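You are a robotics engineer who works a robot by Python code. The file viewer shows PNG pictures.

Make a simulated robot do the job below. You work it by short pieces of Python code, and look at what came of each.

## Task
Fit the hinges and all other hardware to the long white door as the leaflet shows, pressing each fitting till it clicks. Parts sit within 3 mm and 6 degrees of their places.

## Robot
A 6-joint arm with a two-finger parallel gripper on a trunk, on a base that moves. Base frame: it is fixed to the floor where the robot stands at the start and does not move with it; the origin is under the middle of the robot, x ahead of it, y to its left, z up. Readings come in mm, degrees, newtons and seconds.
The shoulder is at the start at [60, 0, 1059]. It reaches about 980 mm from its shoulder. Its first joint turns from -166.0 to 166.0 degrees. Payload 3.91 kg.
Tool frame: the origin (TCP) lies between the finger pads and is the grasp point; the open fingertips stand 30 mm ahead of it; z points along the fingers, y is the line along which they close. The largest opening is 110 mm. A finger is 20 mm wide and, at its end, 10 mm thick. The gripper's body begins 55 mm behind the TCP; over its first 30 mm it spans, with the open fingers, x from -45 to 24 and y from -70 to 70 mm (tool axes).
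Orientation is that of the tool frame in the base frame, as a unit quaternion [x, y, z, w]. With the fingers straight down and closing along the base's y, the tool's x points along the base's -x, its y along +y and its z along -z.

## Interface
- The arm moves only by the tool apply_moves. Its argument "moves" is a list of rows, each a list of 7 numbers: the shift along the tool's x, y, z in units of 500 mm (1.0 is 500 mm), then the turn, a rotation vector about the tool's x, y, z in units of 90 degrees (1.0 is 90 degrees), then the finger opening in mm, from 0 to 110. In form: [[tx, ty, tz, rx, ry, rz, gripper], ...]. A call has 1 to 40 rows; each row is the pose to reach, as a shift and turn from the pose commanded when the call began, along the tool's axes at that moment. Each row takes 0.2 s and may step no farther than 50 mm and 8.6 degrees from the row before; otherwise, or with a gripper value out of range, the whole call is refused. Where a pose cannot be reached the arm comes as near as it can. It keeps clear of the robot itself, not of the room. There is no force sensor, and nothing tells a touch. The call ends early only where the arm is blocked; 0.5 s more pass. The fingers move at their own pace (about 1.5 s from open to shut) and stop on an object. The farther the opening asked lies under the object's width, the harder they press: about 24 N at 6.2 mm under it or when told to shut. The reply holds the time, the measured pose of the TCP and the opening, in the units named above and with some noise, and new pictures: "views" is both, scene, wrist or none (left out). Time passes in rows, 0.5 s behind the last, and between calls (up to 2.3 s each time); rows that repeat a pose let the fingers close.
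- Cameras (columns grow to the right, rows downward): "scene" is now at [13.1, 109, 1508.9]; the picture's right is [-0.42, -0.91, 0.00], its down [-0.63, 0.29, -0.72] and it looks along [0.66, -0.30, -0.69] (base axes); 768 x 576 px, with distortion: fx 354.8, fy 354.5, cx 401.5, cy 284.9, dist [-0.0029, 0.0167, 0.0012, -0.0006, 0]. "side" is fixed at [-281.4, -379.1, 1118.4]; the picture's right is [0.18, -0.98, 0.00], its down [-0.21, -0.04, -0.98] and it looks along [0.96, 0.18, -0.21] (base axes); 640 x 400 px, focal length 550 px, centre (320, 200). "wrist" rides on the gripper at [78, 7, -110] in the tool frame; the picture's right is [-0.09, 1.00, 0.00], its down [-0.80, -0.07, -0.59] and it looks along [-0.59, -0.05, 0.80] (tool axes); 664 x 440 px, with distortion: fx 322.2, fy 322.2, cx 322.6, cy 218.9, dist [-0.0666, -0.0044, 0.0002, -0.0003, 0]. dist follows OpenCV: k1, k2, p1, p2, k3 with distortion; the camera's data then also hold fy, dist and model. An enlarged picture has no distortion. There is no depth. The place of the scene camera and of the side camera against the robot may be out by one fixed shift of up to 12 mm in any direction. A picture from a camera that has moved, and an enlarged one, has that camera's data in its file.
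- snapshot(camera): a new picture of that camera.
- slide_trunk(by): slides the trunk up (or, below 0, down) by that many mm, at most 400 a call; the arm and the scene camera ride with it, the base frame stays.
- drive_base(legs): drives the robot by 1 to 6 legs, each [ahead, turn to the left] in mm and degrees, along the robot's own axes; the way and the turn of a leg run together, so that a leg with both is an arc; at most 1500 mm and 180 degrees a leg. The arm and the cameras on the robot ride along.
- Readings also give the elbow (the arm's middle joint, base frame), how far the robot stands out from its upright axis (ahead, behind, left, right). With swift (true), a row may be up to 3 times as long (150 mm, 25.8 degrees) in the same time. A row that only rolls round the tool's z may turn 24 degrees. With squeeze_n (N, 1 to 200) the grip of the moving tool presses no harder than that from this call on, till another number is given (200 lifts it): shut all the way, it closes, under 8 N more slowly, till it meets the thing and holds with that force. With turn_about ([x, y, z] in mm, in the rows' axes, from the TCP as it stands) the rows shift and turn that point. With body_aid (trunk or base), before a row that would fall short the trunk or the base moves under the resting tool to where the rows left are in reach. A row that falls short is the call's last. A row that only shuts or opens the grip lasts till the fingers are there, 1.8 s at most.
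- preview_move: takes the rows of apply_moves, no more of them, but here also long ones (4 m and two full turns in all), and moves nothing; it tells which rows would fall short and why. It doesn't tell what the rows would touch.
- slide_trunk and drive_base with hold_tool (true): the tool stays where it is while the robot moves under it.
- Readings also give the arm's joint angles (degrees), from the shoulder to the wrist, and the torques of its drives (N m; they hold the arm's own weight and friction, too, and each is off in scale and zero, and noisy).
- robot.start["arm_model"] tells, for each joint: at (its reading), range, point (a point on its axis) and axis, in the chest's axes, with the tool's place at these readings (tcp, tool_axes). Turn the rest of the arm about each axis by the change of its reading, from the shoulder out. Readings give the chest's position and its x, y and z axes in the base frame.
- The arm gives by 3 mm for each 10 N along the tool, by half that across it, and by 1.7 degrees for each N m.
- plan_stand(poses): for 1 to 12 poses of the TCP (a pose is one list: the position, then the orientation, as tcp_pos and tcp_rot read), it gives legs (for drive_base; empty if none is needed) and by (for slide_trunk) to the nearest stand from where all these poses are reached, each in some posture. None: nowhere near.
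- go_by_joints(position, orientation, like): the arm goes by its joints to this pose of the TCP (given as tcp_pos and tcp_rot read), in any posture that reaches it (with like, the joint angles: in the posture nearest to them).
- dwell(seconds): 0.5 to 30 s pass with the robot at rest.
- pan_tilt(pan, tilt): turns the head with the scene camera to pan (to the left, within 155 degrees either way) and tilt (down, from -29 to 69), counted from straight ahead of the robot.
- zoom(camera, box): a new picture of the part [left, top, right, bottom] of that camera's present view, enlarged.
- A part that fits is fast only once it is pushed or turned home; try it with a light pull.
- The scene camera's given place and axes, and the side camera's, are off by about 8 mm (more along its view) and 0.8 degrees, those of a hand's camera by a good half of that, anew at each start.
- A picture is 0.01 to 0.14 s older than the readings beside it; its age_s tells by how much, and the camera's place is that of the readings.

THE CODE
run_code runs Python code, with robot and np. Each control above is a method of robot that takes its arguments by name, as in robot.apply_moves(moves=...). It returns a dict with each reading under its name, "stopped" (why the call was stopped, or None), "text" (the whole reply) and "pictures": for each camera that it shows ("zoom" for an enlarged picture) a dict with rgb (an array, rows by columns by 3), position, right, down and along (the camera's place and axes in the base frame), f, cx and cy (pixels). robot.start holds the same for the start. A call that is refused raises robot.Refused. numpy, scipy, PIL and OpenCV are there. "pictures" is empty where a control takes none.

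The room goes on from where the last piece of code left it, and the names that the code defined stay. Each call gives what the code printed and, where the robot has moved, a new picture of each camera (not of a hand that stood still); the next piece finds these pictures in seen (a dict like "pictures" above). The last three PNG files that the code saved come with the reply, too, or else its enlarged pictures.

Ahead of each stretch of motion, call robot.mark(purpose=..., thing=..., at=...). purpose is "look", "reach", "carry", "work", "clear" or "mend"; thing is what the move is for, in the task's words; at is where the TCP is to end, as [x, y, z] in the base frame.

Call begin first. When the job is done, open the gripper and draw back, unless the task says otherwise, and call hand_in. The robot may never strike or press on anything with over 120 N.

Request:
begin()

```text
The code runs in /workdir/runs/start0.
clock: 0.0
tcp_pos: [352.2, -328.4, 1029.9]
tcp_rot: [0.0, 1.0, 0.0, 0.0]
gripper_width: 110.0
joint angles: [48.4, 13.3, 0.0, 116.0, 0.0, 50.7, -48.4]
joint torques: [-0.26, -16.06, -1.34, -8.05, 0.1, 0.19, 0.01]
elbow: [142.9, -97.7, 1442.0]
trunk travel left (down, up): [-484.0, 126.0]
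robot x, y, heading: [-2.0, 2.4, 0.1]
stands out: [410.0, 260.0, 263.0, 399.0]
chest position: [-0.2, 0.8, 1059.2]
chest axes: [[1.0, 0.0001, -0.0001], [-0.0001, 1.0, 0.0], [0.0001, 0.0, 1.0]]
head pan, tilt: [-24.6, 43.9]
at 0 s; pictures: scene, wrist, side
```

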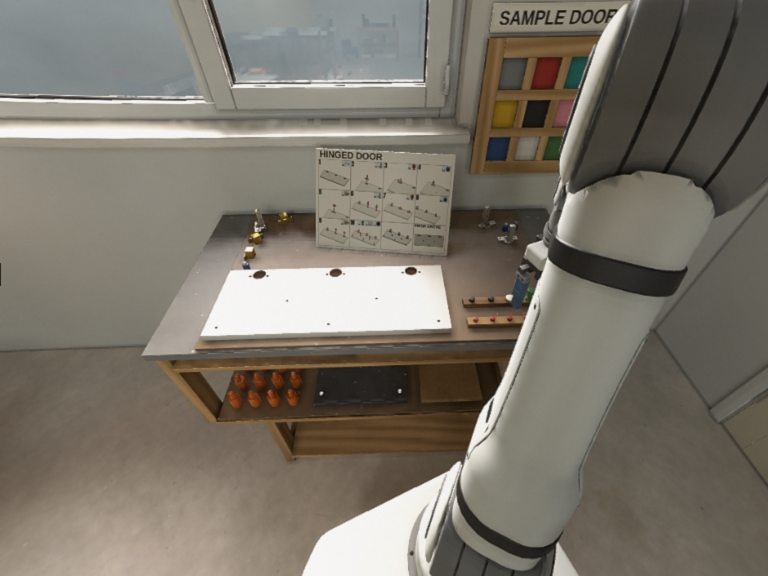

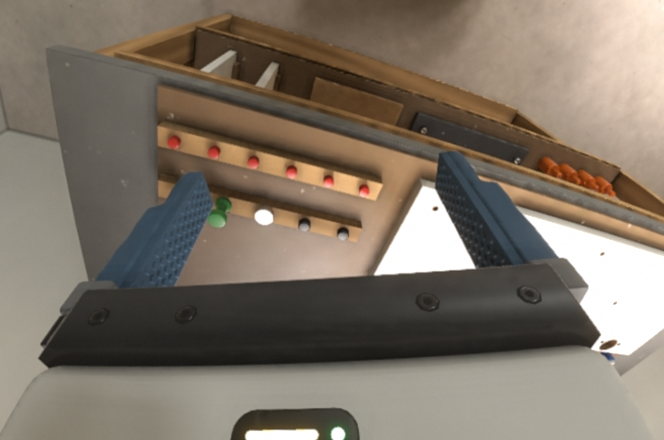

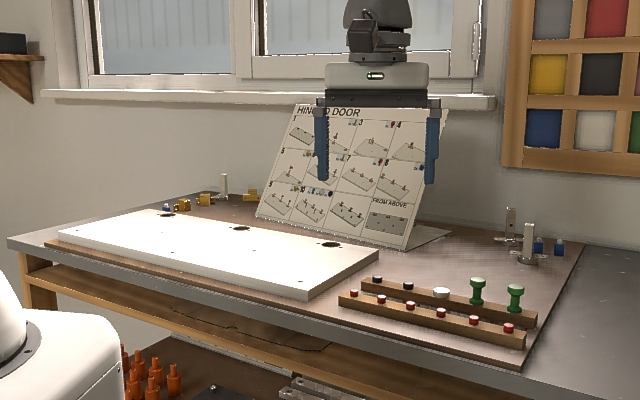

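```python
from PIL import Image
import numpy as np, cv2
print(robot.start.keys())
print(robot.start['arm_model'])
for k,v in robot.start['pictures'].items():
    print(k,{a:(b if a!='rgb' else b.shape) for a,b in v.items()})
def zsave(cam,box,name):
    r=robot.zoom(camera=cam,box=box)
    p=r['pictures']['zoom']
    Image.fromarray(p['rgb']).save(name)
    return p
z1=zsave('scene',[310,140,460,262],'z1.png')
z2=zsave('side',[250,95,460,255],'z2.png')
print({a:(b if a!='rgb' else b.shape) for a,b in z1.items()})
```

```text
dict_keys(['stopped', 'text', 'clock', 'tcp_pos', 'tcp_rot', 'gripper_width', 'joint angles', 'joint torques', 'elbow', 'trunk travel left (down, up)', 'robot x, y, heading', 'stands out', 'chest position', 'chest axes', 'head pan, tilt', 'pictures', 'arm_model'])
{'at': [48.43, 13.29, 0.0, 115.97, 0.0, 50.74, -48.42], 'range': [[-164.0, 164.0], [-84.0, 118.0], [0.0, 0.0], [2.0, 147.0], [-164.0, 164.0], [-115.0, 115.0], [-172.0, 172.0]], 'point': [[59.9, 0.0, -159.8], [59.9, 0.0, 0.2], [78.2, -20.6, 116.9], [145.4, -96.3, 380.8], [222.1, -182.8, 335.1], [351.3, -328.5, 175.9], [351.3, -328.5, 105.9]], 'axis': [[0.0001, 0.0, -1.0], [0.7481, 0.6635, 0.0], [0.0, 0.0, 0.0], [0.7481, 0.6635, 0.0], [0.5138, -0.5792, -0.6329], [0.7481, 0.6636, 0.0], [0.0, 0.0, -1.0]], 'slides': [False, False, False, False, False, False, False], 'tcp': [351.3, -328.5, -29.1], 'tool_axes': [[-1.0, 0.0001, 0.0], [0.0001, 1.0, 0.0], [0.0, 0.0, -1.0]]}
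scene {'position': array([  13.1,  109. , 1508.9]), 'right': array([-0.4166, -0.9091,  0.    ]), 'down': array([-0.6302,  0.2888, -0.7207]), 'along': array([ 0.6552, -0.3002, -0.6932]), 'f': 354.8, 'cx': 401.5, 'cy': 284.9, 'fy': 354.5, 'dist': array([-0.0029,  0.0167,  0.0012, -0.0006,  0.    ]), 'model': 'radial', 'age_s': 0.128, 'rgb': (576, 768, 3)}
wrist {'position': array([ 274.6, -321. , 1138.1]), 'right': array([8.850e-02, 9.961e-01, 1.000e-04]), 'down': array([ 0.8006, -0.0713,  0.5949]), 'along': array([ 0.5925, -0.0525, -0.8039]), 'f': 322.2, 'cx': 322.6, 'cy': 218.9, 'fy': 322.2, 'dist': array([-0.0666, -0.0044,  0.0002, -0.0003,  0.    ]), 'model': 'radial', 'age_s': 0.116, 'rgb': (440, 664, 3)}
side {'position': array([-281.4, -379.1, 1118.4]), 'right': array([ 0.1849, -0.9828,  0.    ]), 'down': array([-0.2092, -0.0394, -0.9771]), 'along': array([ 0.9602,  0.1807, -0.2129]), 'f': 549.5, 'cx': 320.0, 'cy': 200.0, 'age_s': 0.115, 'rgb': (400, 640, 3)}
{'position': array([  13.1,  109. , 1508.9]), 'right': array([-0.4166, -0.9091,  0.    ]), 'down': array([-0.6302,  0.2888, -0.7207]), 'along': array([ 0.6552, -0.3002, -0.6932]), 'f': 1670.3, 'cx': 461.4, 'cy': 683.7, 'age_s': 0.128, 'rgb': (576, 768, 3)}
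at 0 s; pictures: z1.png, z2.png
```

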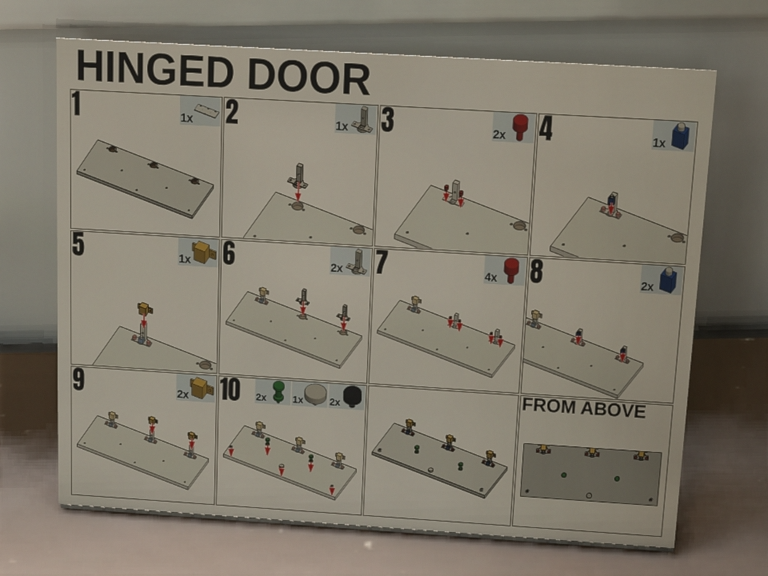

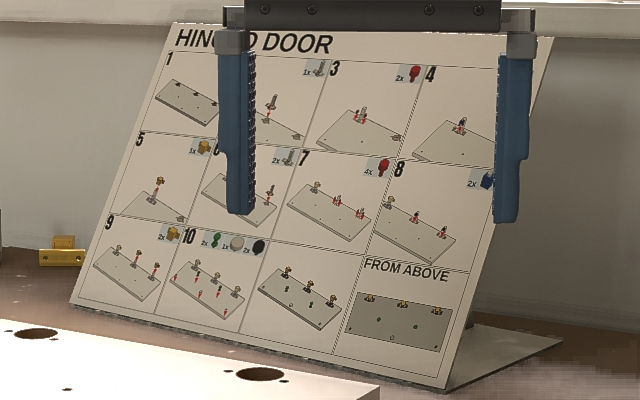

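```python
z1=zsave('scene',[345,158,425,200],'z1.png')
z2=zsave('scene',[385,158,460,215],'z2.png')
z3=zsave('scene',[312,185,392,250],'z3.png')
```

```text
at 0 s; pictures: z1.png, z2.png, z3.png
```

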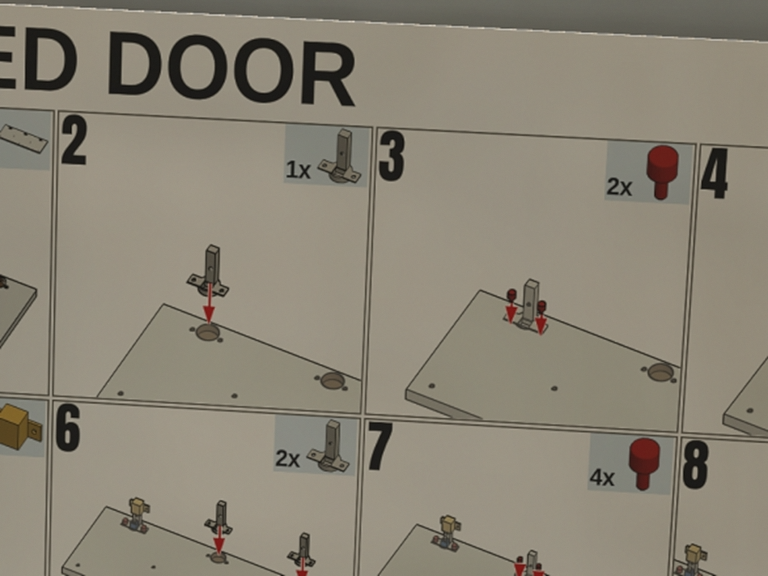

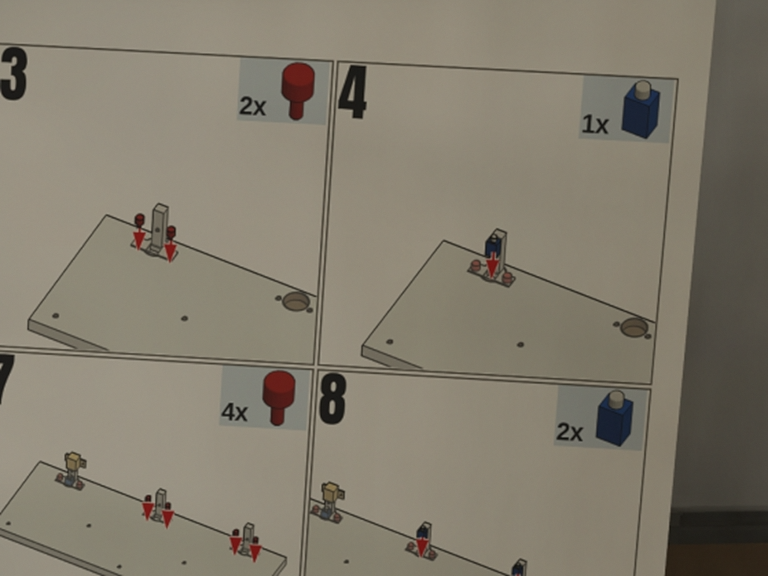

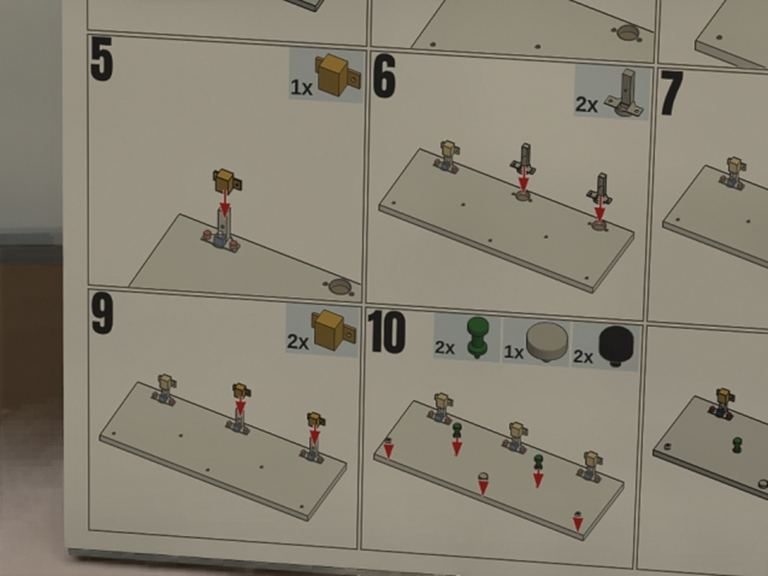

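```python
z1=zsave('scene',[220,195,320,285],'z1.png')
z2=zsave('scene',[460,195,560,270],'z2.png')
z3=zsave('scene',[380,205,455,260],'z3.png')
```

```text
at 0 s; pictures: z1.png, z2.png, z3.png
```

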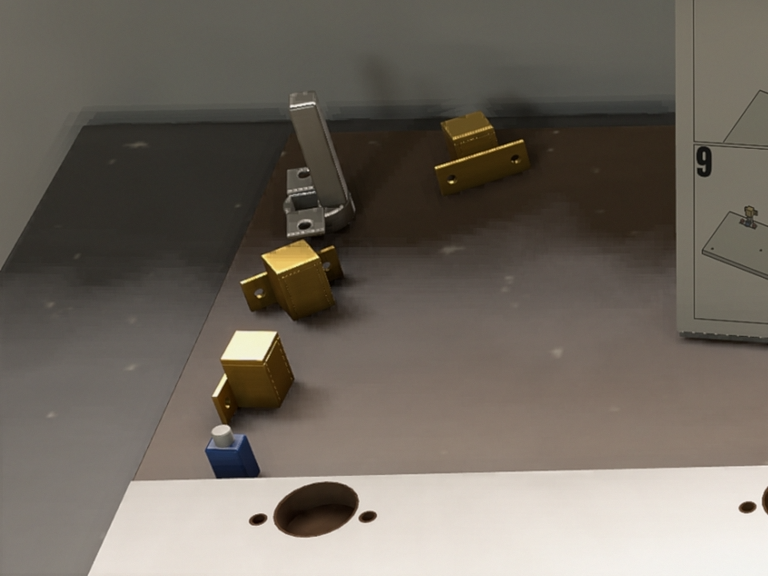

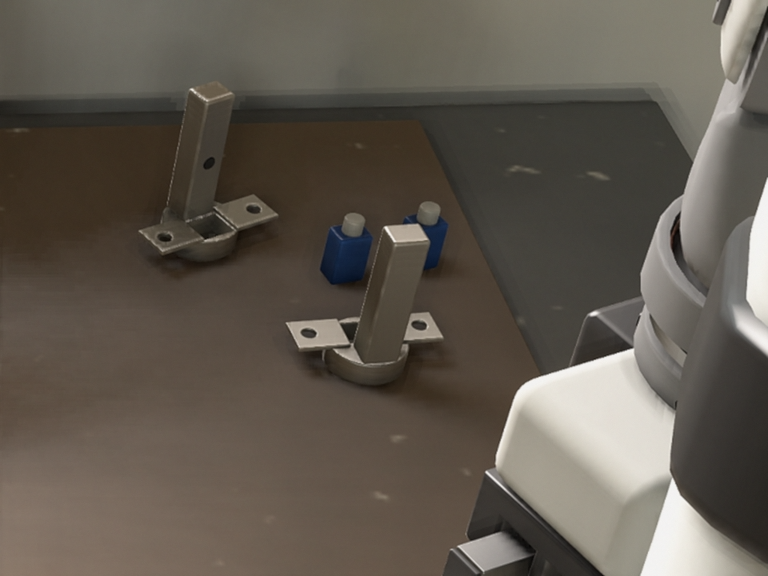

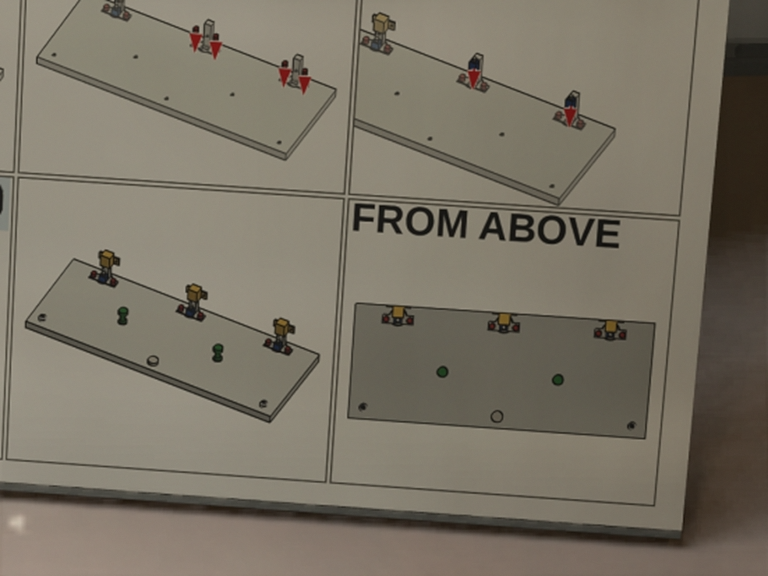

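```python
z1=zsave('side',[150,160,270,235],'z1.png')
z2=zsave('side',[480,195,590,275],'z2.png')
z3=zsave('side',[330,255,550,365],'z3.png')
```

```text
at 0 s; pictures: z1.png, z2.png, z3.png
```

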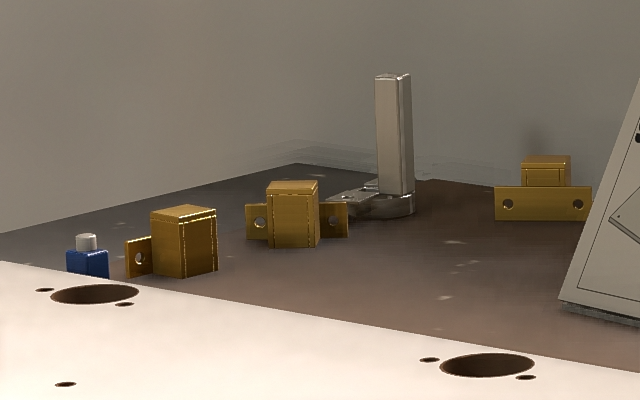

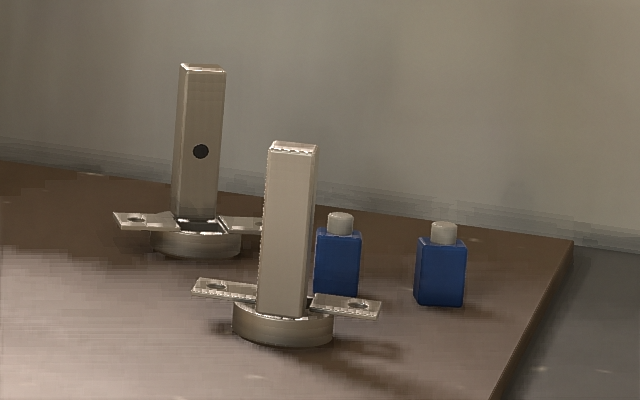

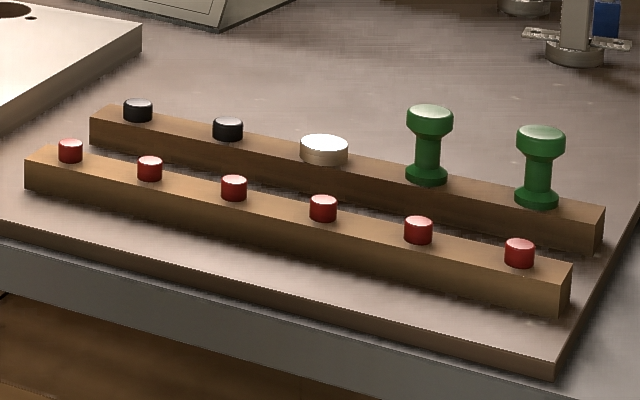

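```python
import pickle, os
from scipy.spatial.transform import Rotation as Rot
from scipy.optimize import least_squares
def cam_R(p): return np.array([p['right'],p['down'],p['along']],float)
def ray(p,u,v):
    fx=p['f']; fy=p.get('fy',fx)
    x=(u-p['cx'])/fx; y=(v-p['cy'])/fy
    if 'dist' in p:
        K=np.array([[fx,0,p['cx']],[0,fy,p['cy']],[0,0,1.]])
        x,y=cv2.undistortPointsIter(np.array([[[u,v]]],float),K,np.array(p['dist'],float),None,None,(3,50,1e-9))[0,0]
    d=cam_R(p).T@np.array([x,y,1.]); return np.array(p['position'],float), d/np.linalg.norm(d)
def proj(p,P):
    P=np.atleast_2d(P).astype(float)
    c=(P-p['position'])@cam_R(p).T
    x=c[:,0]/c[:,2]; y=c[:,1]/c[:,2]
    if 'dist' in p:
        k1,k2,p1,p2,k3=p['dist']; r2=x*x+y*y; s=1+k1*r2+k2*r2**2+k3*r2**3
        x,y=x*s+2*p1*x*y+p2*(r2+2*x*x), y*s+p1*(r2+2*y*y)+2*p2*x*y
    return np.stack([x*p['f']+p['cx'],y*p.get('fy',p['f'])+p['cy']],1)
def tri(rs):
    A=np.zeros((3,3));b=np.zeros(3)
    for o,d in rs:
        M=np.eye(3)-np.outer(d,d);A+=M;b+=M@o
    P=np.linalg.solve(A,b)
    return P,[round(float(np.linalg.norm((np.eye(3)-np.outer(d,d))@(P-o))),1) for o,d in rs]
def onz(p,u,v,z):
    o,d=ray(p,u,v); return o+d*(z-o[2])/d[2]
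np.set_printoptions(precision=2,suppress=True,linewidth=160)
S0=robot.start['pictures']['scene'];D0=robot.start['pictures']['side'];W0=robot.start['pictures']['wrist']
for n,a,b in [('FL',(230,270),(141,210)),('FR',(441,265),(378,250)),('NR',(451,328),(308,292)),('NL',(201,334),(58,231)),('cup1',(260,274),(168,215)),('cup2',(335,272),(241,228)),('cup3',(411,270),(330,244)),('red1',(475,319),(354,292)),('hingeL top',(259,209),(223,174)),('hingeR1 top',(486,206),(511,207)),('hingeR2 top',(513,225),(529,223)),('gold3',(283,212),(252,189))]:
    print(n,*tri([ray(S0,*a),ray(D0,*b)]))
ZS={}
ZS['a']=zsave('scene',[195,255,323,351],'z1.png')
ZS['b']=zsave('scene',[290,255,418,351],'z2.png')
ZS['c']=zsave('scene',[400,255,528,351],'z3.png')
```

```text
FL [884.66 250.41 833.67] [22.5, 22.5]
FR [ 674.74 -314.17  827.16] [11.8, 11.8]
NR [ 464.84 -227.65  820.36] [9.0, 9.0]
NL [689.97 334.46 825.18] [15.2, 15.2]
cup1 [848.29 172.14 828.73] [14.5, 14.5]
cup2 [771.79 -24.25 827.69] [12.5, 12.5]
cup3 [ 688.87 -224.17  829.14] [11.9, 11.9]
red1 [ 462.18 -295.07  825.84] [8.1, 8.1]
hingeL top [1085.96  124.91  888.94] [19.1, 19.1]
hingeR1 top [ 820.21 -559.22  883.34] [9.9, 9.9]
hingeR2 top [ 693.98 -571.06  884.  ] [9.9, 9.9]
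gold3 [1109.65   54.37  846.31] [18.5, 18.5]
at 0 s; pictures: z1.png, z2.png, z3.png
```

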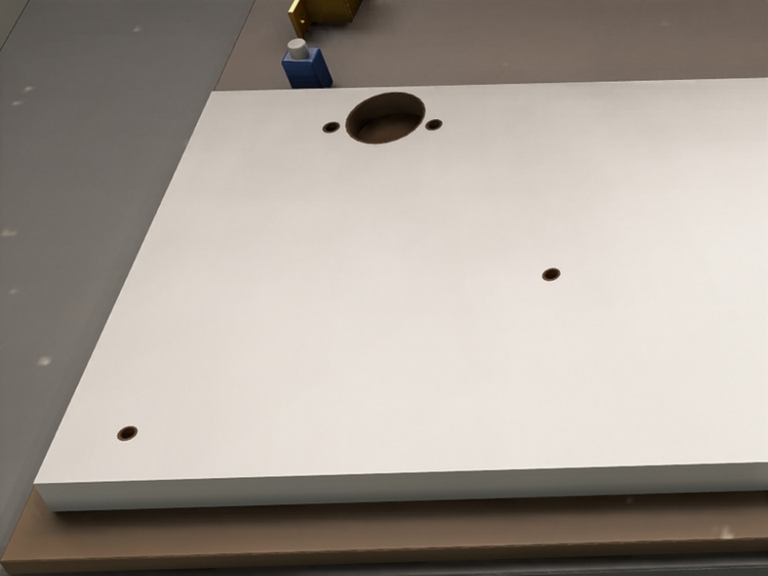

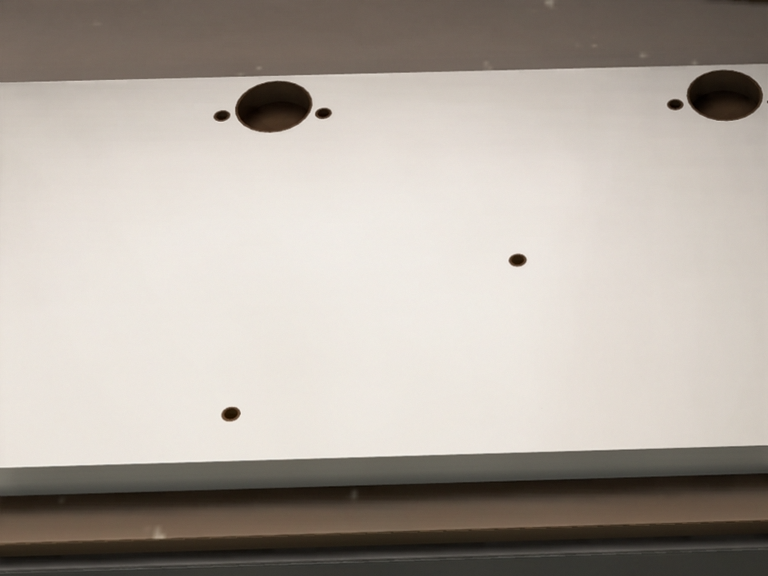

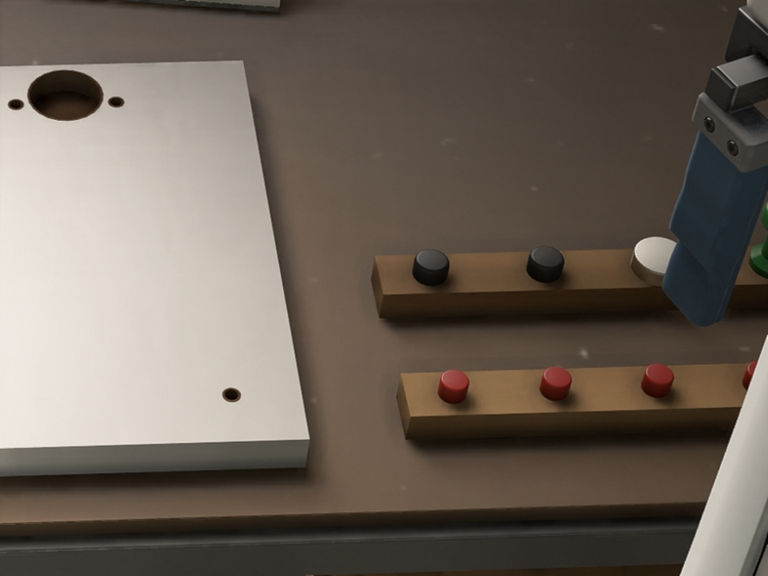

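```python
ZD={}
ZD['a']=zsave('side',[50,190,190,277],'z1.png')
ZD['b']=zsave('side',[150,205,290,292],'z2.png')
ZD['c']=zsave('side',[260,225,400,312],'z3.png')
```

```text
at 0 s; pictures: z1.png, z2.png, z3.png
```

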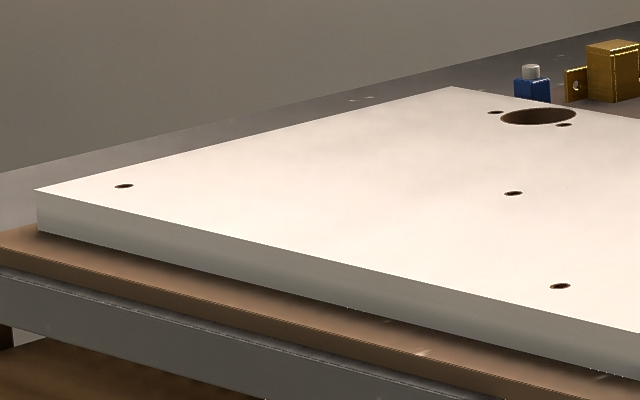

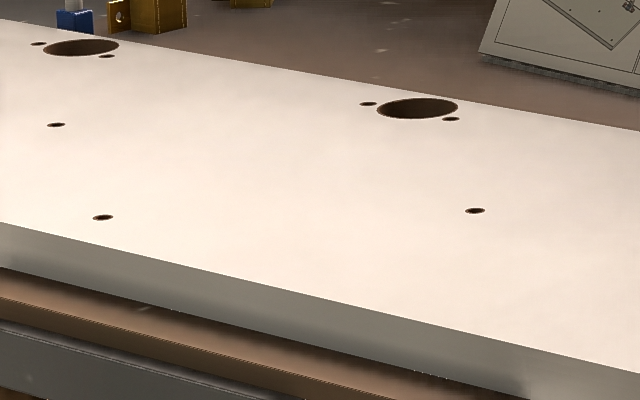

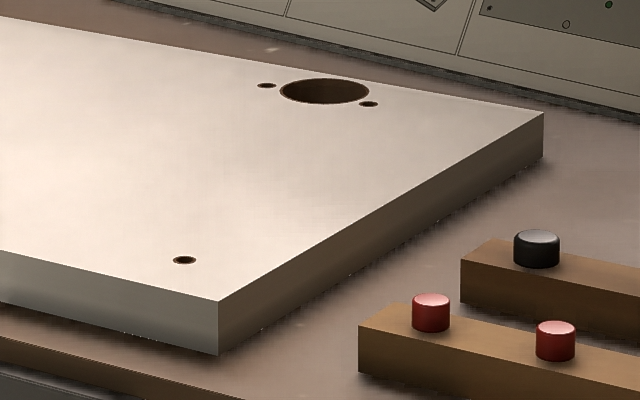

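```python
ZW={}
ZW['a']=zsave('wrist',[150,115,330,235],'z1.png')
ZW['b']=zsave('wrist',[285,155,465,275],'z2.png')
ZW['c']=zsave('wrist',[484,235,664,365],'z3.png')
for i in range(6):
    r=robot.snapshot(camera='wrist'); p=r['pictures']['wrist']
    print({k:r[k] for k in r if k not in('pictures','text')} if i==0 else '', p['position'],p['along'],p['right'])
```

```text
{'stopped': None, 'taken': ''} [ 274.6 -321.  1138.1] [ 0.59 -0.05 -0.8 ] [0.09 1.   0.  ]
 [ 274.6 -321.  1138.1] [ 0.59 -0.05 -0.8 ] [0.09 1.   0.  ]
 [ 274.6 -321.  1138.1] [ 0.59 -0.05 -0.8 ] [0.09 1.   0.  ]
 [ 274.6 -321.  1138.1] [ 0.59 -0.05 -0.8 ] [0.09 1.   0.  ]
 [ 274.6 -321.  1138.1] [ 0.59 -0.05 -0.8 ] [0.09 1.   0.  ]
 [ 274.6 -321.  1138.1] [ 0.59 -0.05 -0.8 ] [0.09 1.   0.  ]
at 0 s; pictures: z1.png, z2.png, z3.png
```

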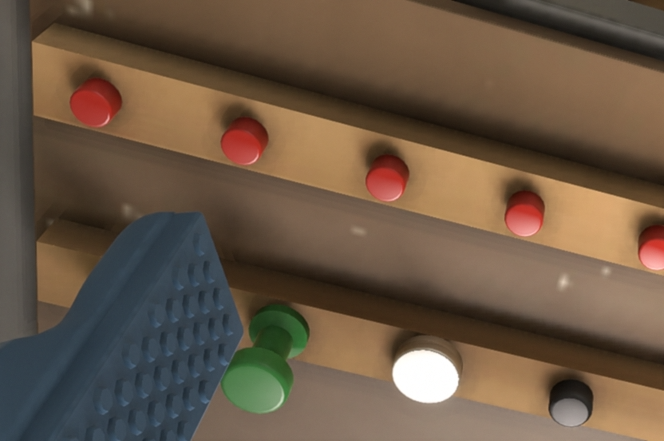

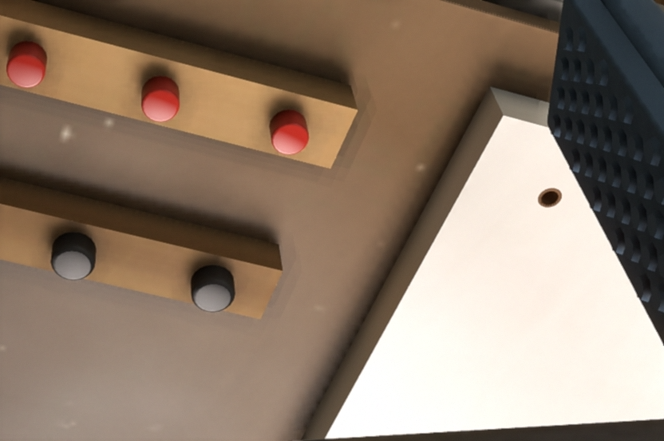

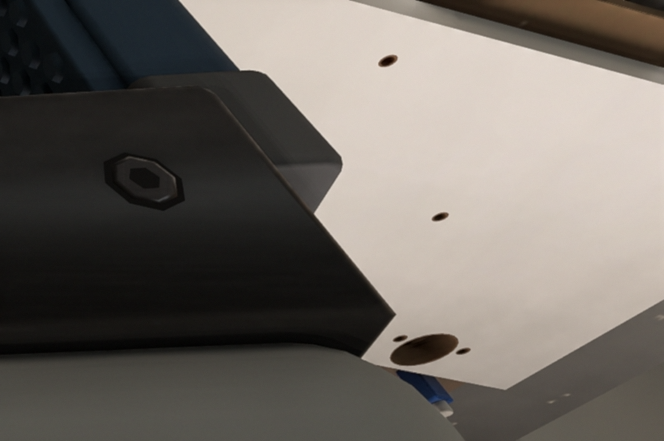

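```python
def blob(p,u,v,r=14,show=False):
    g=p['rgb'].astype(float).mean(2)
    x0,x1=max(0,int(u-r)),min(g.shape[1],int(u+r+1));y0,y1=max(0,int(v-r)),min(g.shape[0],int(v+r+1))
    s=g[y0:y1,x0:x1]; bg=np.percentile(s,75); lo=s.min()
    thr=bg-0.30*(bg-lo)
    m=(s<thr).astype(np.uint8)
    n,lab=cv2.connectedComponents(m)
    l=lab[int(v)-y0,int(u)-x0]
    ys,xs=np.nonzero(lab==l)
    return (xs.mean()+x0+.5,ys.mean()+y0+.5)
O0=[] # (cam, pic, name, u, v, sigma px)
def add(L,cam,p,holes={},pts={}):
    for n,(u,v) in holes.items():
        uu,vv=blob(p,u,v); L.append((cam,p,n,uu,vv,0.7))
    for n,(u,v) in pts.items(): L.append((cam,p,n,u+.5,v+.5,1.5))
add(O0,'scene',ZS['a'],dict(bL=(127,433),kL=(551,274),p1l=(331,127),p1r=(434,124)),dict(FL=(211,91),NL=(34,484),blue1=(296,43)))
add(O0,'scene',ZS['b'],dict(cap=(231,413),kR=(517,260),p2l=(221,115),p2r=(323,113),p3l=(675,104)))
add(O0,'scene',ZS['c'],dict(bR=(231,394),p3r=(116,101)),dict(FR=(243,61),NR=(309,439),r1=(454,381),r2=(556,377),r3=(658,375),k1=(431,260),k2=(546,257),NRb=(305,466)))
add(O0,'side',ZD['a'],dict(bL=(124,186),kL=(513,193),cap=(560,286),p1l=(495,112),p1r=(564,125)),dict(FL=(451,86),NL=(35,189),blue1=(531,66)))
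add(O0,'side',ZD['b'],dict(kR=(475,210),p2l=(368,103),p2r=(451,119)))
add(O0,'side',ZD['c'],dict(bR=(184,260),p3l=(266,85),p3r=(368,103)),dict(FR=(544,113),NR=(218,301),NRb=(218,354),r1=(431,299),r2=(556,327),k1=(537,236)))
add(O0,'wrist',ZW['b'],dict(bR=(549,197)),dict(NR=(502,115),NRb=(491,87),r1=(290,138),r2=(160,105),r3=(25,70),k1=(212,296),k2=(72,263)))
add(O0,'wrist',ZW['c'],dict(cap=(388,61),kL=(440,216),p1l=(463,351),p1r=(400,338)),dict(FL=(507,389)))
add(O0,'wrist',ZW['a'],{},dict(r4=(386,183),r5=(242,146),r6=(92,107),w=(426,375),g1=(254,386)))
names=sorted({o[2] for o in O0})
door=['bL','cap','bR','kL','kR','p1l','p1r','p2l','p2r','p3l','p3r','FL','FR','NL','NR']
def corr(p,x):
    q=dict(p); R=cam_R(p); dR=Rot.from_rotvec(x[3:6]).as_matrix()
    R2=dR.T@R
    q['right'],q['down'],q['along']=R2; q['position']=p['position']+R.T@x[:3]; return q
P0=np.array([onz(*[ (o[1],o[3],o[4],825) for o in O0 if o[2]==n][0]) for n in names])
ci={'scene':0,'side':1,'wrist':2}
def res(x):
    C=x[:18].reshape(3,6); zd=x[18]; P=x[19:].reshape(-1,3); r=[]
    for cam,p,n,u,v,s in O0:
        r+=list((proj(corr(p,C[ci[cam]]),P[names.index(n)])[0]-(u,v))/s)
    for n in door: r.append((P[names.index(n),2]-zd)/0.1)
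    for n in ['r2','r3','r4','r5','r6']: r.append((P[names.index(n),2]-P[names.index('r1'),2])/0.1)
    r.append((P[names.index('w'),2]-P[names.index('k1'),2])/1); r.append((P[names.index('g1'),2]-P[names.index('k1'),2]-25)/5)
    r+=list((P[names.index('NR'),:2]-P[names.index('NRb'),:2])/0.1)
    g=lambda n:P[names.index(n)]
    r+=list((g('FL')+g('NR')-g('FR')-g('NL'))[:2]/0.1); r.append((np.linalg.norm(g('FL')-g('NR'))-np.linalg.norm(g('FR')-g('NL')))/0.1)
    for i,(a,b) in enumerate([(7,.6),(7,.6),(3,.35)]):
        r+=list(C[i,:3]/a)+list(C[i,3:]/np.radians(b))
    return np.array(r)
sol=least_squares(res,np.r_[np.zeros(18),825,P0.ravel()],x_scale='jac')
C0=sol.x[:18].reshape(3,6); PP=dict(zip(names,sol.x[19:].reshape(-1,3)))
print(sol.cost,len(sol.fun)); print(C0[:,:3],np.degrees(C0[:,3:]))
tv=PP['NL']-PP['NR']; tv/=np.linalg.norm(tv); nv=np.array([tv[1],-tv[0],0]); print('heading',np.degrees(np.arctan2(nv[1],nv[0])))
for n in names: print(n,PP[n],' nt',np.array([PP[n]@nv,PP[n]@tv]), 'door',np.array([(PP[n]-PP['NR'])@nv,(PP[n]-PP['NR'])@tv]))
print([ (o[0],o[2],np.round(sol.fun[2*i:2*i+2]*o[5],1).tolist()) for i,o in enumerate(O0) if np.abs(sol.fun[2*i:2*i+2]).max()>1.3])
```

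```text
7.421456460940943 165
[[-7.94 -2.69 -1.65]
 [ 3.6   0.07  5.72]
 [-0.97 -1.62 -0.79]] [[-0.75 -0.59 -0.68]
 [-0.1   0.1   0.1 ]
 [ 0.13 -0.32 -0.01]]
heading -21.550312148122263
FL [923.12 264.03 811.41]  nt [761.61 584.64] door [238.16 618.12]
FR [ 696.07 -310.89  811.39]  nt [761.61 -33.48] door [238.16  -0.01]
NL [701.61 351.5  811.39]  nt [523.45 584.64] door [  0.   618.11]
NR [ 474.56 -223.4   811.39]  nt [523.45 -33.47] door [0. 0.]
NRb [ 474.56 -223.38  793.14]  nt [523.44 -33.45] door [-0.01  0.02]
bL [714.01 315.04 811.4 ]  nt [548.38 555.28] door [ 24.93 588.76]
bR [ 508.82 -204.64  811.4 ]  nt [548.42  -3.44] door [24.97 30.04]
blue1 [929.06 220.27 822.72]  nt [783.21 546.13] door [259.76 579.61]
cap [611.4   55.19 811.4 ]  nt [548.39 275.91] door [ 24.94 309.38]
g1 [ 480.73 -465.18  841.84]  nt [ 617.99 -256.09] door [  94.54 -222.61]
k1 [ 537.89 -321.2   816.84]  nt [ 618.27 -101.18] door [ 94.82 -67.7 ]
k2 [ 518.64 -369.19  816.82]  nt [ 617.99 -152.88] door [  94.54 -119.41]
kL [734.1  135.51 811.39]  nt [633.01 395.68] door [109.56 429.15]
kR [646.1  -87.26 811.4 ]  nt [632.98 156.16] door [109.53 189.63]
p1l [873.53 213.73 811.4 ]  nt [733.96 519.65] door [210.51 553.12]
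p1r [855.6  168.35 811.4 ]  nt [733.95 470.85] door [210.5  504.32]
p2l [793.02   9.65 811.4 ]  nt [734.04 300.26] door [210.59 333.74]
p2r [775.06 -35.79 811.4 ]  nt [734.02 251.4 ] door [210.57 284.87]
p3l [ 712.52 -194.4   811.4 ]  nt [734.12  80.91] door [210.67 114.38]
p3r [ 694.47 -239.91  811.4 ]  nt [734.05  31.94] door [210.6   65.42]
r1 [ 473.81 -292.68  817.05]  nt [548.19 -98.19] door [ 24.74 -64.71]
r2 [ 457.99 -333.51  817.05]  nt [ 548.48 -141.97] door [  25.03 -108.5 ]
r3 [ 441.66 -374.06  817.05]  nt [ 548.18 -185.68] door [  24.73 -152.21]
r4 [ 425.63 -414.28  817.05]  nt [ 548.05 -228.98] door [  24.6  -195.51]
r5 [ 409.64 -454.86  817.05]  nt [ 548.09 -272.6 ] door [  24.64 -239.13]
r6 [ 393.51 -495.39  817.05]  nt [ 547.97 -316.22] door [  24.52 -282.75]
w [ 498.93 -416.62  816.84]  nt [ 617.09 -204.24] door [  93.64 -170.77]
[]
at 0 s; pictures: none, as the robot has not moved
```

```python
ZS['L']=zsave('scene',[215,190,343,286],'z1.png')
ZS['R']=zsave('scene',[440,185,568,281],'z2.png')
ZS['T']=zsave('scene',[130,330,560,480],'z3.png')
Sc=corr(S0,C0[0]);Dc=corr(D0,C0[1])
def nt(P): return np.array([P@nv,P@tv,P[2]])
for n,a,b in [('hingeL top',(259.5,209),(223.5,174.5)),('hingeR1 top',(486.5,206),(511.5,207.5)),('hingeR2 top',(513,225),(529.5,223)),('gold3',(283,212),(252,189.5))]:
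    P,e=tri([ray(Sc,*a),ray(Dc,*b)]);print(n,P,nt(P),e)
for n,a,z in [('table FL corner',(141,356),780),('table front',(500,343),780),('leaf BL',(316,247),793),('leaf BR',(449,256),793),('tableback',(222,214),780),('shelf front',(400,414),560),('cab floor',(292,459),0),('base corner',(326,533),0),('base2',(446,474),0)]:
    P=onz(Sc,*a,z);print(n,P,nt(P))
for n,a,b in [('leafTL',(316,148),(298,103)),('leafTR',(455,155),(449,109)),('leafBL',(316,247),(255,216)),('leafBR',(449,256),(404,250)),('sill',(470,133),(495,97)),('tableFL',(141,356),(7,238))]:
    P,e=tri([ray(Sc,*a),ray(Dc,*b)]);print(n,P,nt(P),e)
```

```text
hingeL top [1121.17  140.73  868.41] [991.1  542.71 868.41] [4.4, 4.4]
hingeR1 top [ 847.49 -562.    865.6 ] [ 994.68 -211.42  865.6 ] [0.5, 0.5]
hingeR2 top [ 718.43 -573.87  867.93] [ 879.   -269.86  867.93] [0.1, 0.1]
gold3 [1146.     70.    824.28] [1040.17  486.05  824.28] [3.8, 3.8]
table FL corner [724.63 494.71 780.  ] [492.26 726.3  780.  ]
table front [ 404.98 -326.83  780.  ] [ 496.72 -155.23  780.  ]
leaf BL [954.17   4.97 793.  ] [885.64 355.1  793.  ]
leaf BR [ 741.99 -367.    793.  ] [824.93 -68.8  793.  ]
tableback [1300.54  271.36  780.  ] [1109.95  730.1   780.  ]
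shelf front [431.59 -63.15 560.  ] [424.61  99.8  560.  ]
cab floor [678.37 306.46   0.  ] [518.38 534.22   0.  ]
base corner [381.06 245.26   0.  ] [264.33 368.09   0.  ]
base2 [ 378.09 -236.47    0.  ] [438.52 -81.06   0.  ]
leafTL [1079.05  -72.43 1057.95] [1030.22  328.98 1057.95] [2.1, 2.1]
leafTR [ 870.68 -431.17 1057.37] [ 968.19  -81.22 1057.37] [1.4, 1.4]
leafBL [948.98   5.09 797.66] [880.78 353.31 797.66] [0.8, 0.8]
leafBR [ 728.82 -357.09  804.06] [809.04 -64.43 804.06] [2.2, 2.2]
sill [ 948.74 -527.34 1078.41] [1076.13 -142.   1078.41] [2.2, 2.2]
tableFL [722.81 492.81 782.81] [491.26 723.86 782.81] [0.9, 0.9]
at 0 s; pictures: z1.png, z2.png, z3.png
```

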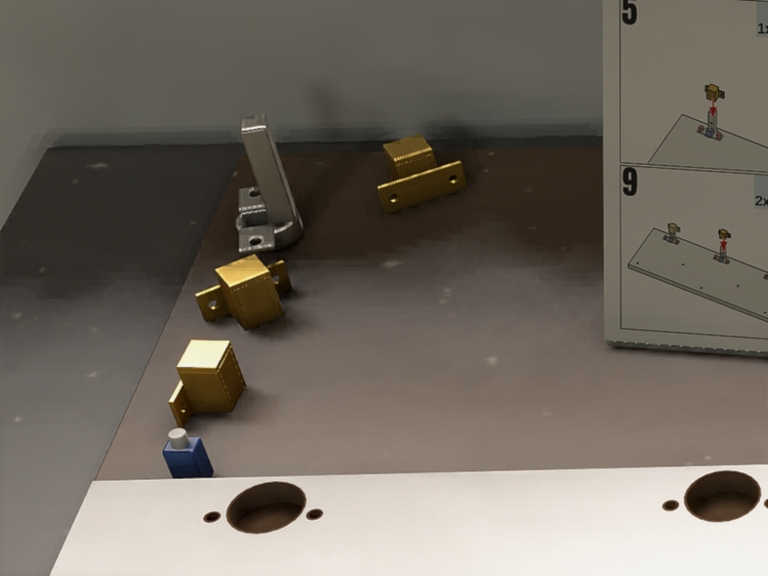

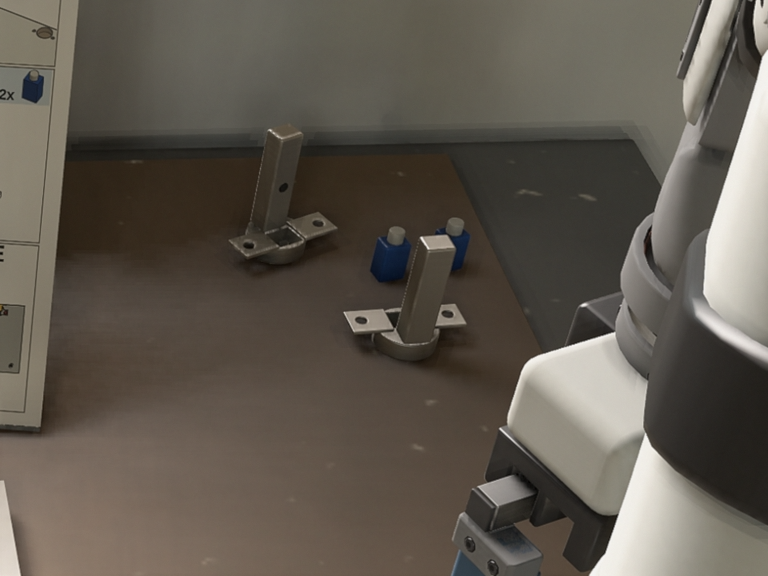

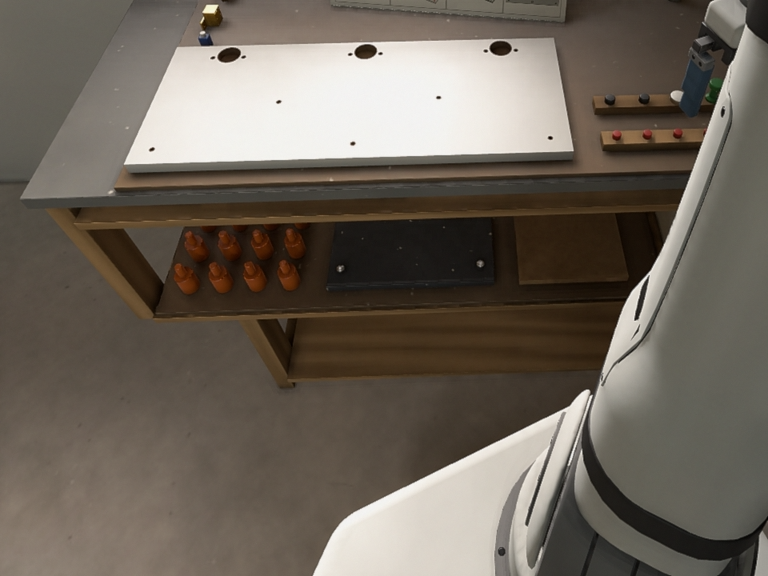

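```python
za=zsave('wrist',[200,0,664,200],'z1.png')
zb=zsave('side',[380,60,560,180],'z2.png')
zc=zsave('scene',[380,90,540,210],'z3.png')
def W(n,t,z): return n*nv+t*tv+np.array([0,0,z])
H0=np.degrees(np.arctan2(nv[1],nv[0]))
def ori(yaw,tilt=0):
    # yaw: direction (deg from bench normal) in which the hand camera looks (-tool x); tilt: fingers lean that way
    R0=np.array([[-1,0,0],[0,1,0],[0,0,-1.]]).T
    return Rot.from_euler('z',H0+yaw,degrees=True).as_matrix()@Rot.from_euler('y',-tilt,degrees=True).as_matrix()@R0
def pose7(P,R): return list(map(float,P))+list(map(float,Rot.from_matrix(R).as_quat()))
print(ori(0,30))
for ps in [[(1040,486,840,25,0)],[(1100,130,900,0,0)],[(1300,130,900,0,0)],[(1040,486,840,25,30),(965,-310,840,0,30)],[(991,543,870,25,0),(965,-310,840,0,0)]]:
    r=robot.plan_stand(poses=[pose7(W(*p[:3]),ori(*p[3:])) for p in ps]); print(ps,{k:v for k,v in r.items() if k!='pictures'})
```

```text
[[-0.81  0.37  0.47]
 [ 0.32  0.93 -0.18]
 [-0.5   0.   -0.87]]
[(1040, 486, 840, 25, 0)] {'stopped': None, 'text': 'legs: [[0.0, 36.0], [1020.1, 0.0], [0.0, -36.0]]\nby: 0.0', 'legs': [[0.0, 36.0], [1020.1, 0.0], [0.0, -36.0]], 'by': 0.0}
[(1100, 130, 900, 0, 0)] {'stopped': None, 'text': 'legs: None\nby: None', 'legs': None, 'by': None}
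[(1300, 130, 900, 0, 0)] {'stopped': None, 'text': 'legs: None\nby: None', 'legs': None, 'by': None}
[(1040, 486, 840, 25, 30), (965, -310, 840, 0, 30)] {'stopped': None, 'text': 'legs: None\nby: None', 'legs': None, 'by': None}
[(991, 543, 870, 25, 0), (965, -310, 840, 0, 0)] {'stopped': None, 'text': 'legs: None\nby: None', 'legs': None, 'by': None}
at 0 s; pictures: scene, wrist, side, z1.png, z2.png, z3.png
```

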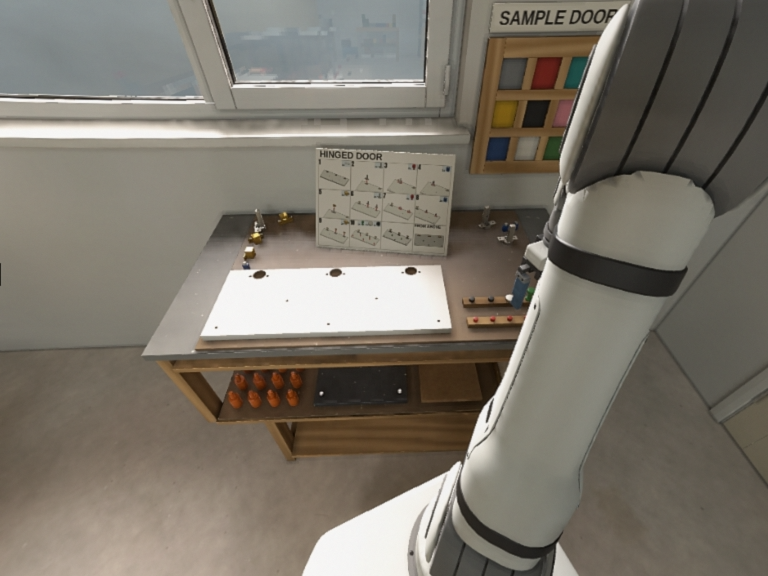

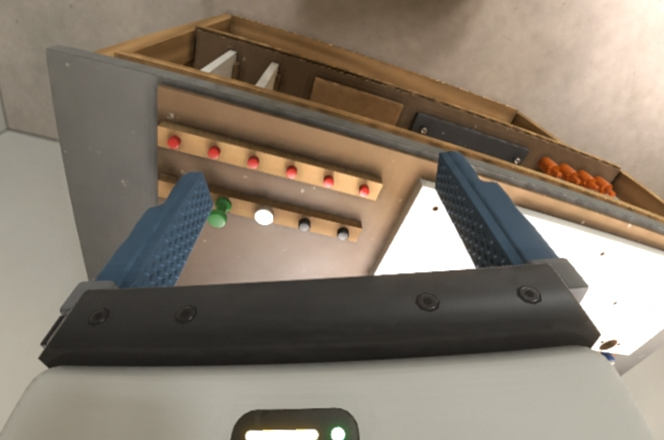

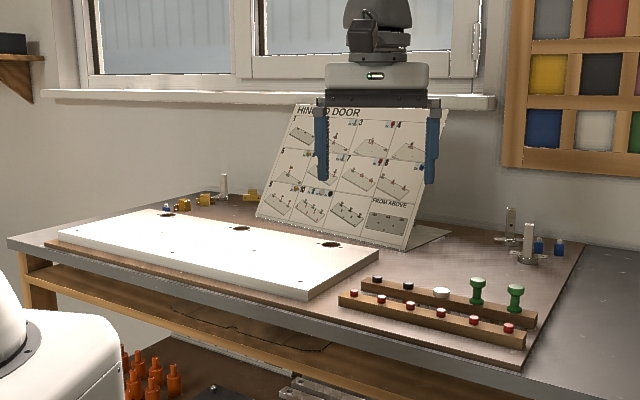

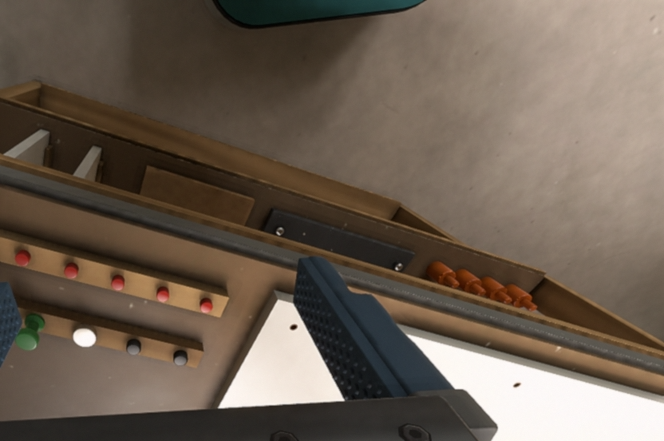

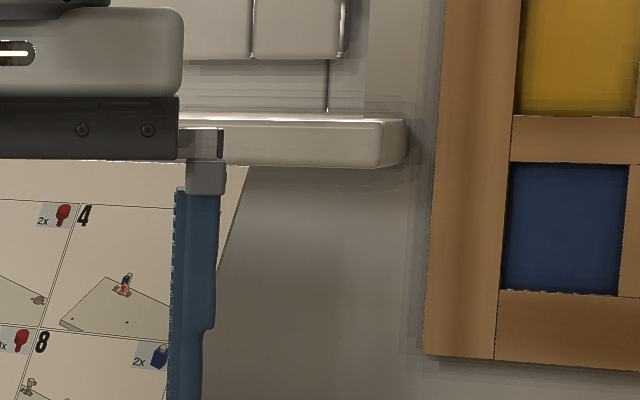

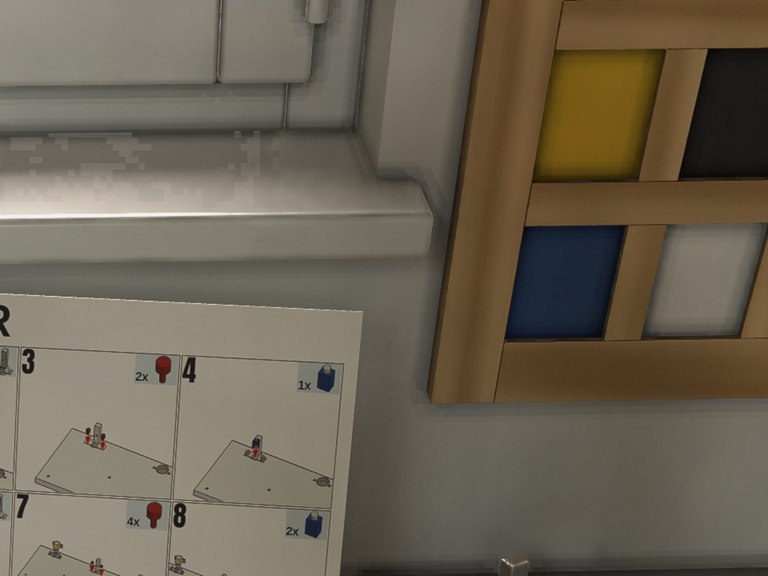

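```python
Wc=corr(za,C0[2])
for uv in [(245,27),(330,21),(410,10),(215,3)]:
    print(uv,[onz(Wc,*uv,z)[:2] for z in (50,150,300)])
ZT=corr(ZS['T'],C0[0])
for n,a,b in [('foot L',(290,383),(400,203)),('shelfL',(152,318),(545,273))]:
    P,e=tri([ray(ZT,*a),ray(Wc,*b)]);print(n,nt(P),e)
for n,a,b in [('sill top',(430,212),(381,122)),('sill bot',(428,254),(378,167)),('board',(430,402),(424,354)),('leafTR',(363,311),(249,167))]:
    P,e=tri([ray(corr(zc,C0[0]),*a),ray(corr(zb,C0[1]),*b)]);print(n,nt(P),e)
def endpose(legs,x=0,y=0,h=0):
    for d,a in legs:
        a=np.radians(a)
        if abs(a)<1e-6: x+=d*np.cos(h);y+=d*np.sin(h)
        else: x+=d/a*(np.sin(h+a)-np.sin(h)); y+=-d/a*(np.cos(h+a)-np.cos(h))
        h+=a
    return nt(np.array([x,y,0]))[:2],np.degrees(h)-H0
for n in (850,900,930,960,990,1020):
    r=robot.plan_stand(poses=[pose7(W(n,130,850),ori(0,0))]); print(n,r['legs'],r['by'],endpose(r['legs']) if r['legs'] else None)
```

```text
(245, 27) [array([ 247.12, -128.94]), array([ 249.47, -146.67]), array([ 253.01, -173.27])]
(330, 21) [array([253.76,  53.2 ]), array([255.51,  18.73]), array([258.12, -32.98])]
(410, 10) [array([250.85, 219.48]), array([252.87, 169.72]), array([255.89,  95.07])]
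(215, 3) [array([ 201.27, -193.83]), array([ 207.84, -205.59]), array([ 217.7 , -223.24])]
foot L [498.65 512.1   77.04] [5.0, 5.0]
shelfL [503.74 693.42 386.75] [0.3, 0.3]
sill top [1054.5  -135.2  1081.39] [0.1, 0.1]
sill bot [1052.03 -136.45 1054.63] [1.0, 1.0]
board [1091.71 -162.22  932.42] [0.2, 0.2]
leafTR [ 967.52  -82.06 1056.57] [0.3, 0.3]
850 [[0.0, 18.4], [237.2, 0.0], [0.0, -33.4]] 0.0 (array([181.84, 152.31]), np.float64(6.550312148122266))
900 [[0.0, 18.4], [237.2, 0.0], [0.0, -33.4]] 0.0 (array([181.84, 152.31]), np.float64(6.550312148122266))
930 [[0.0, 18.4], [237.2, 0.0], [0.0, -33.4]] 0.0 (array([181.84, 152.31]), np.float64(6.550312148122266))
960 [[0.0, 18.4], [237.2, 0.0], [0.0, -33.4]] 0.0 (array([181.84, 152.31]), np.float64(6.550312148122266))
990 None None None
1020 None None None
at 0 s; pictures: scene, wrist, side
```

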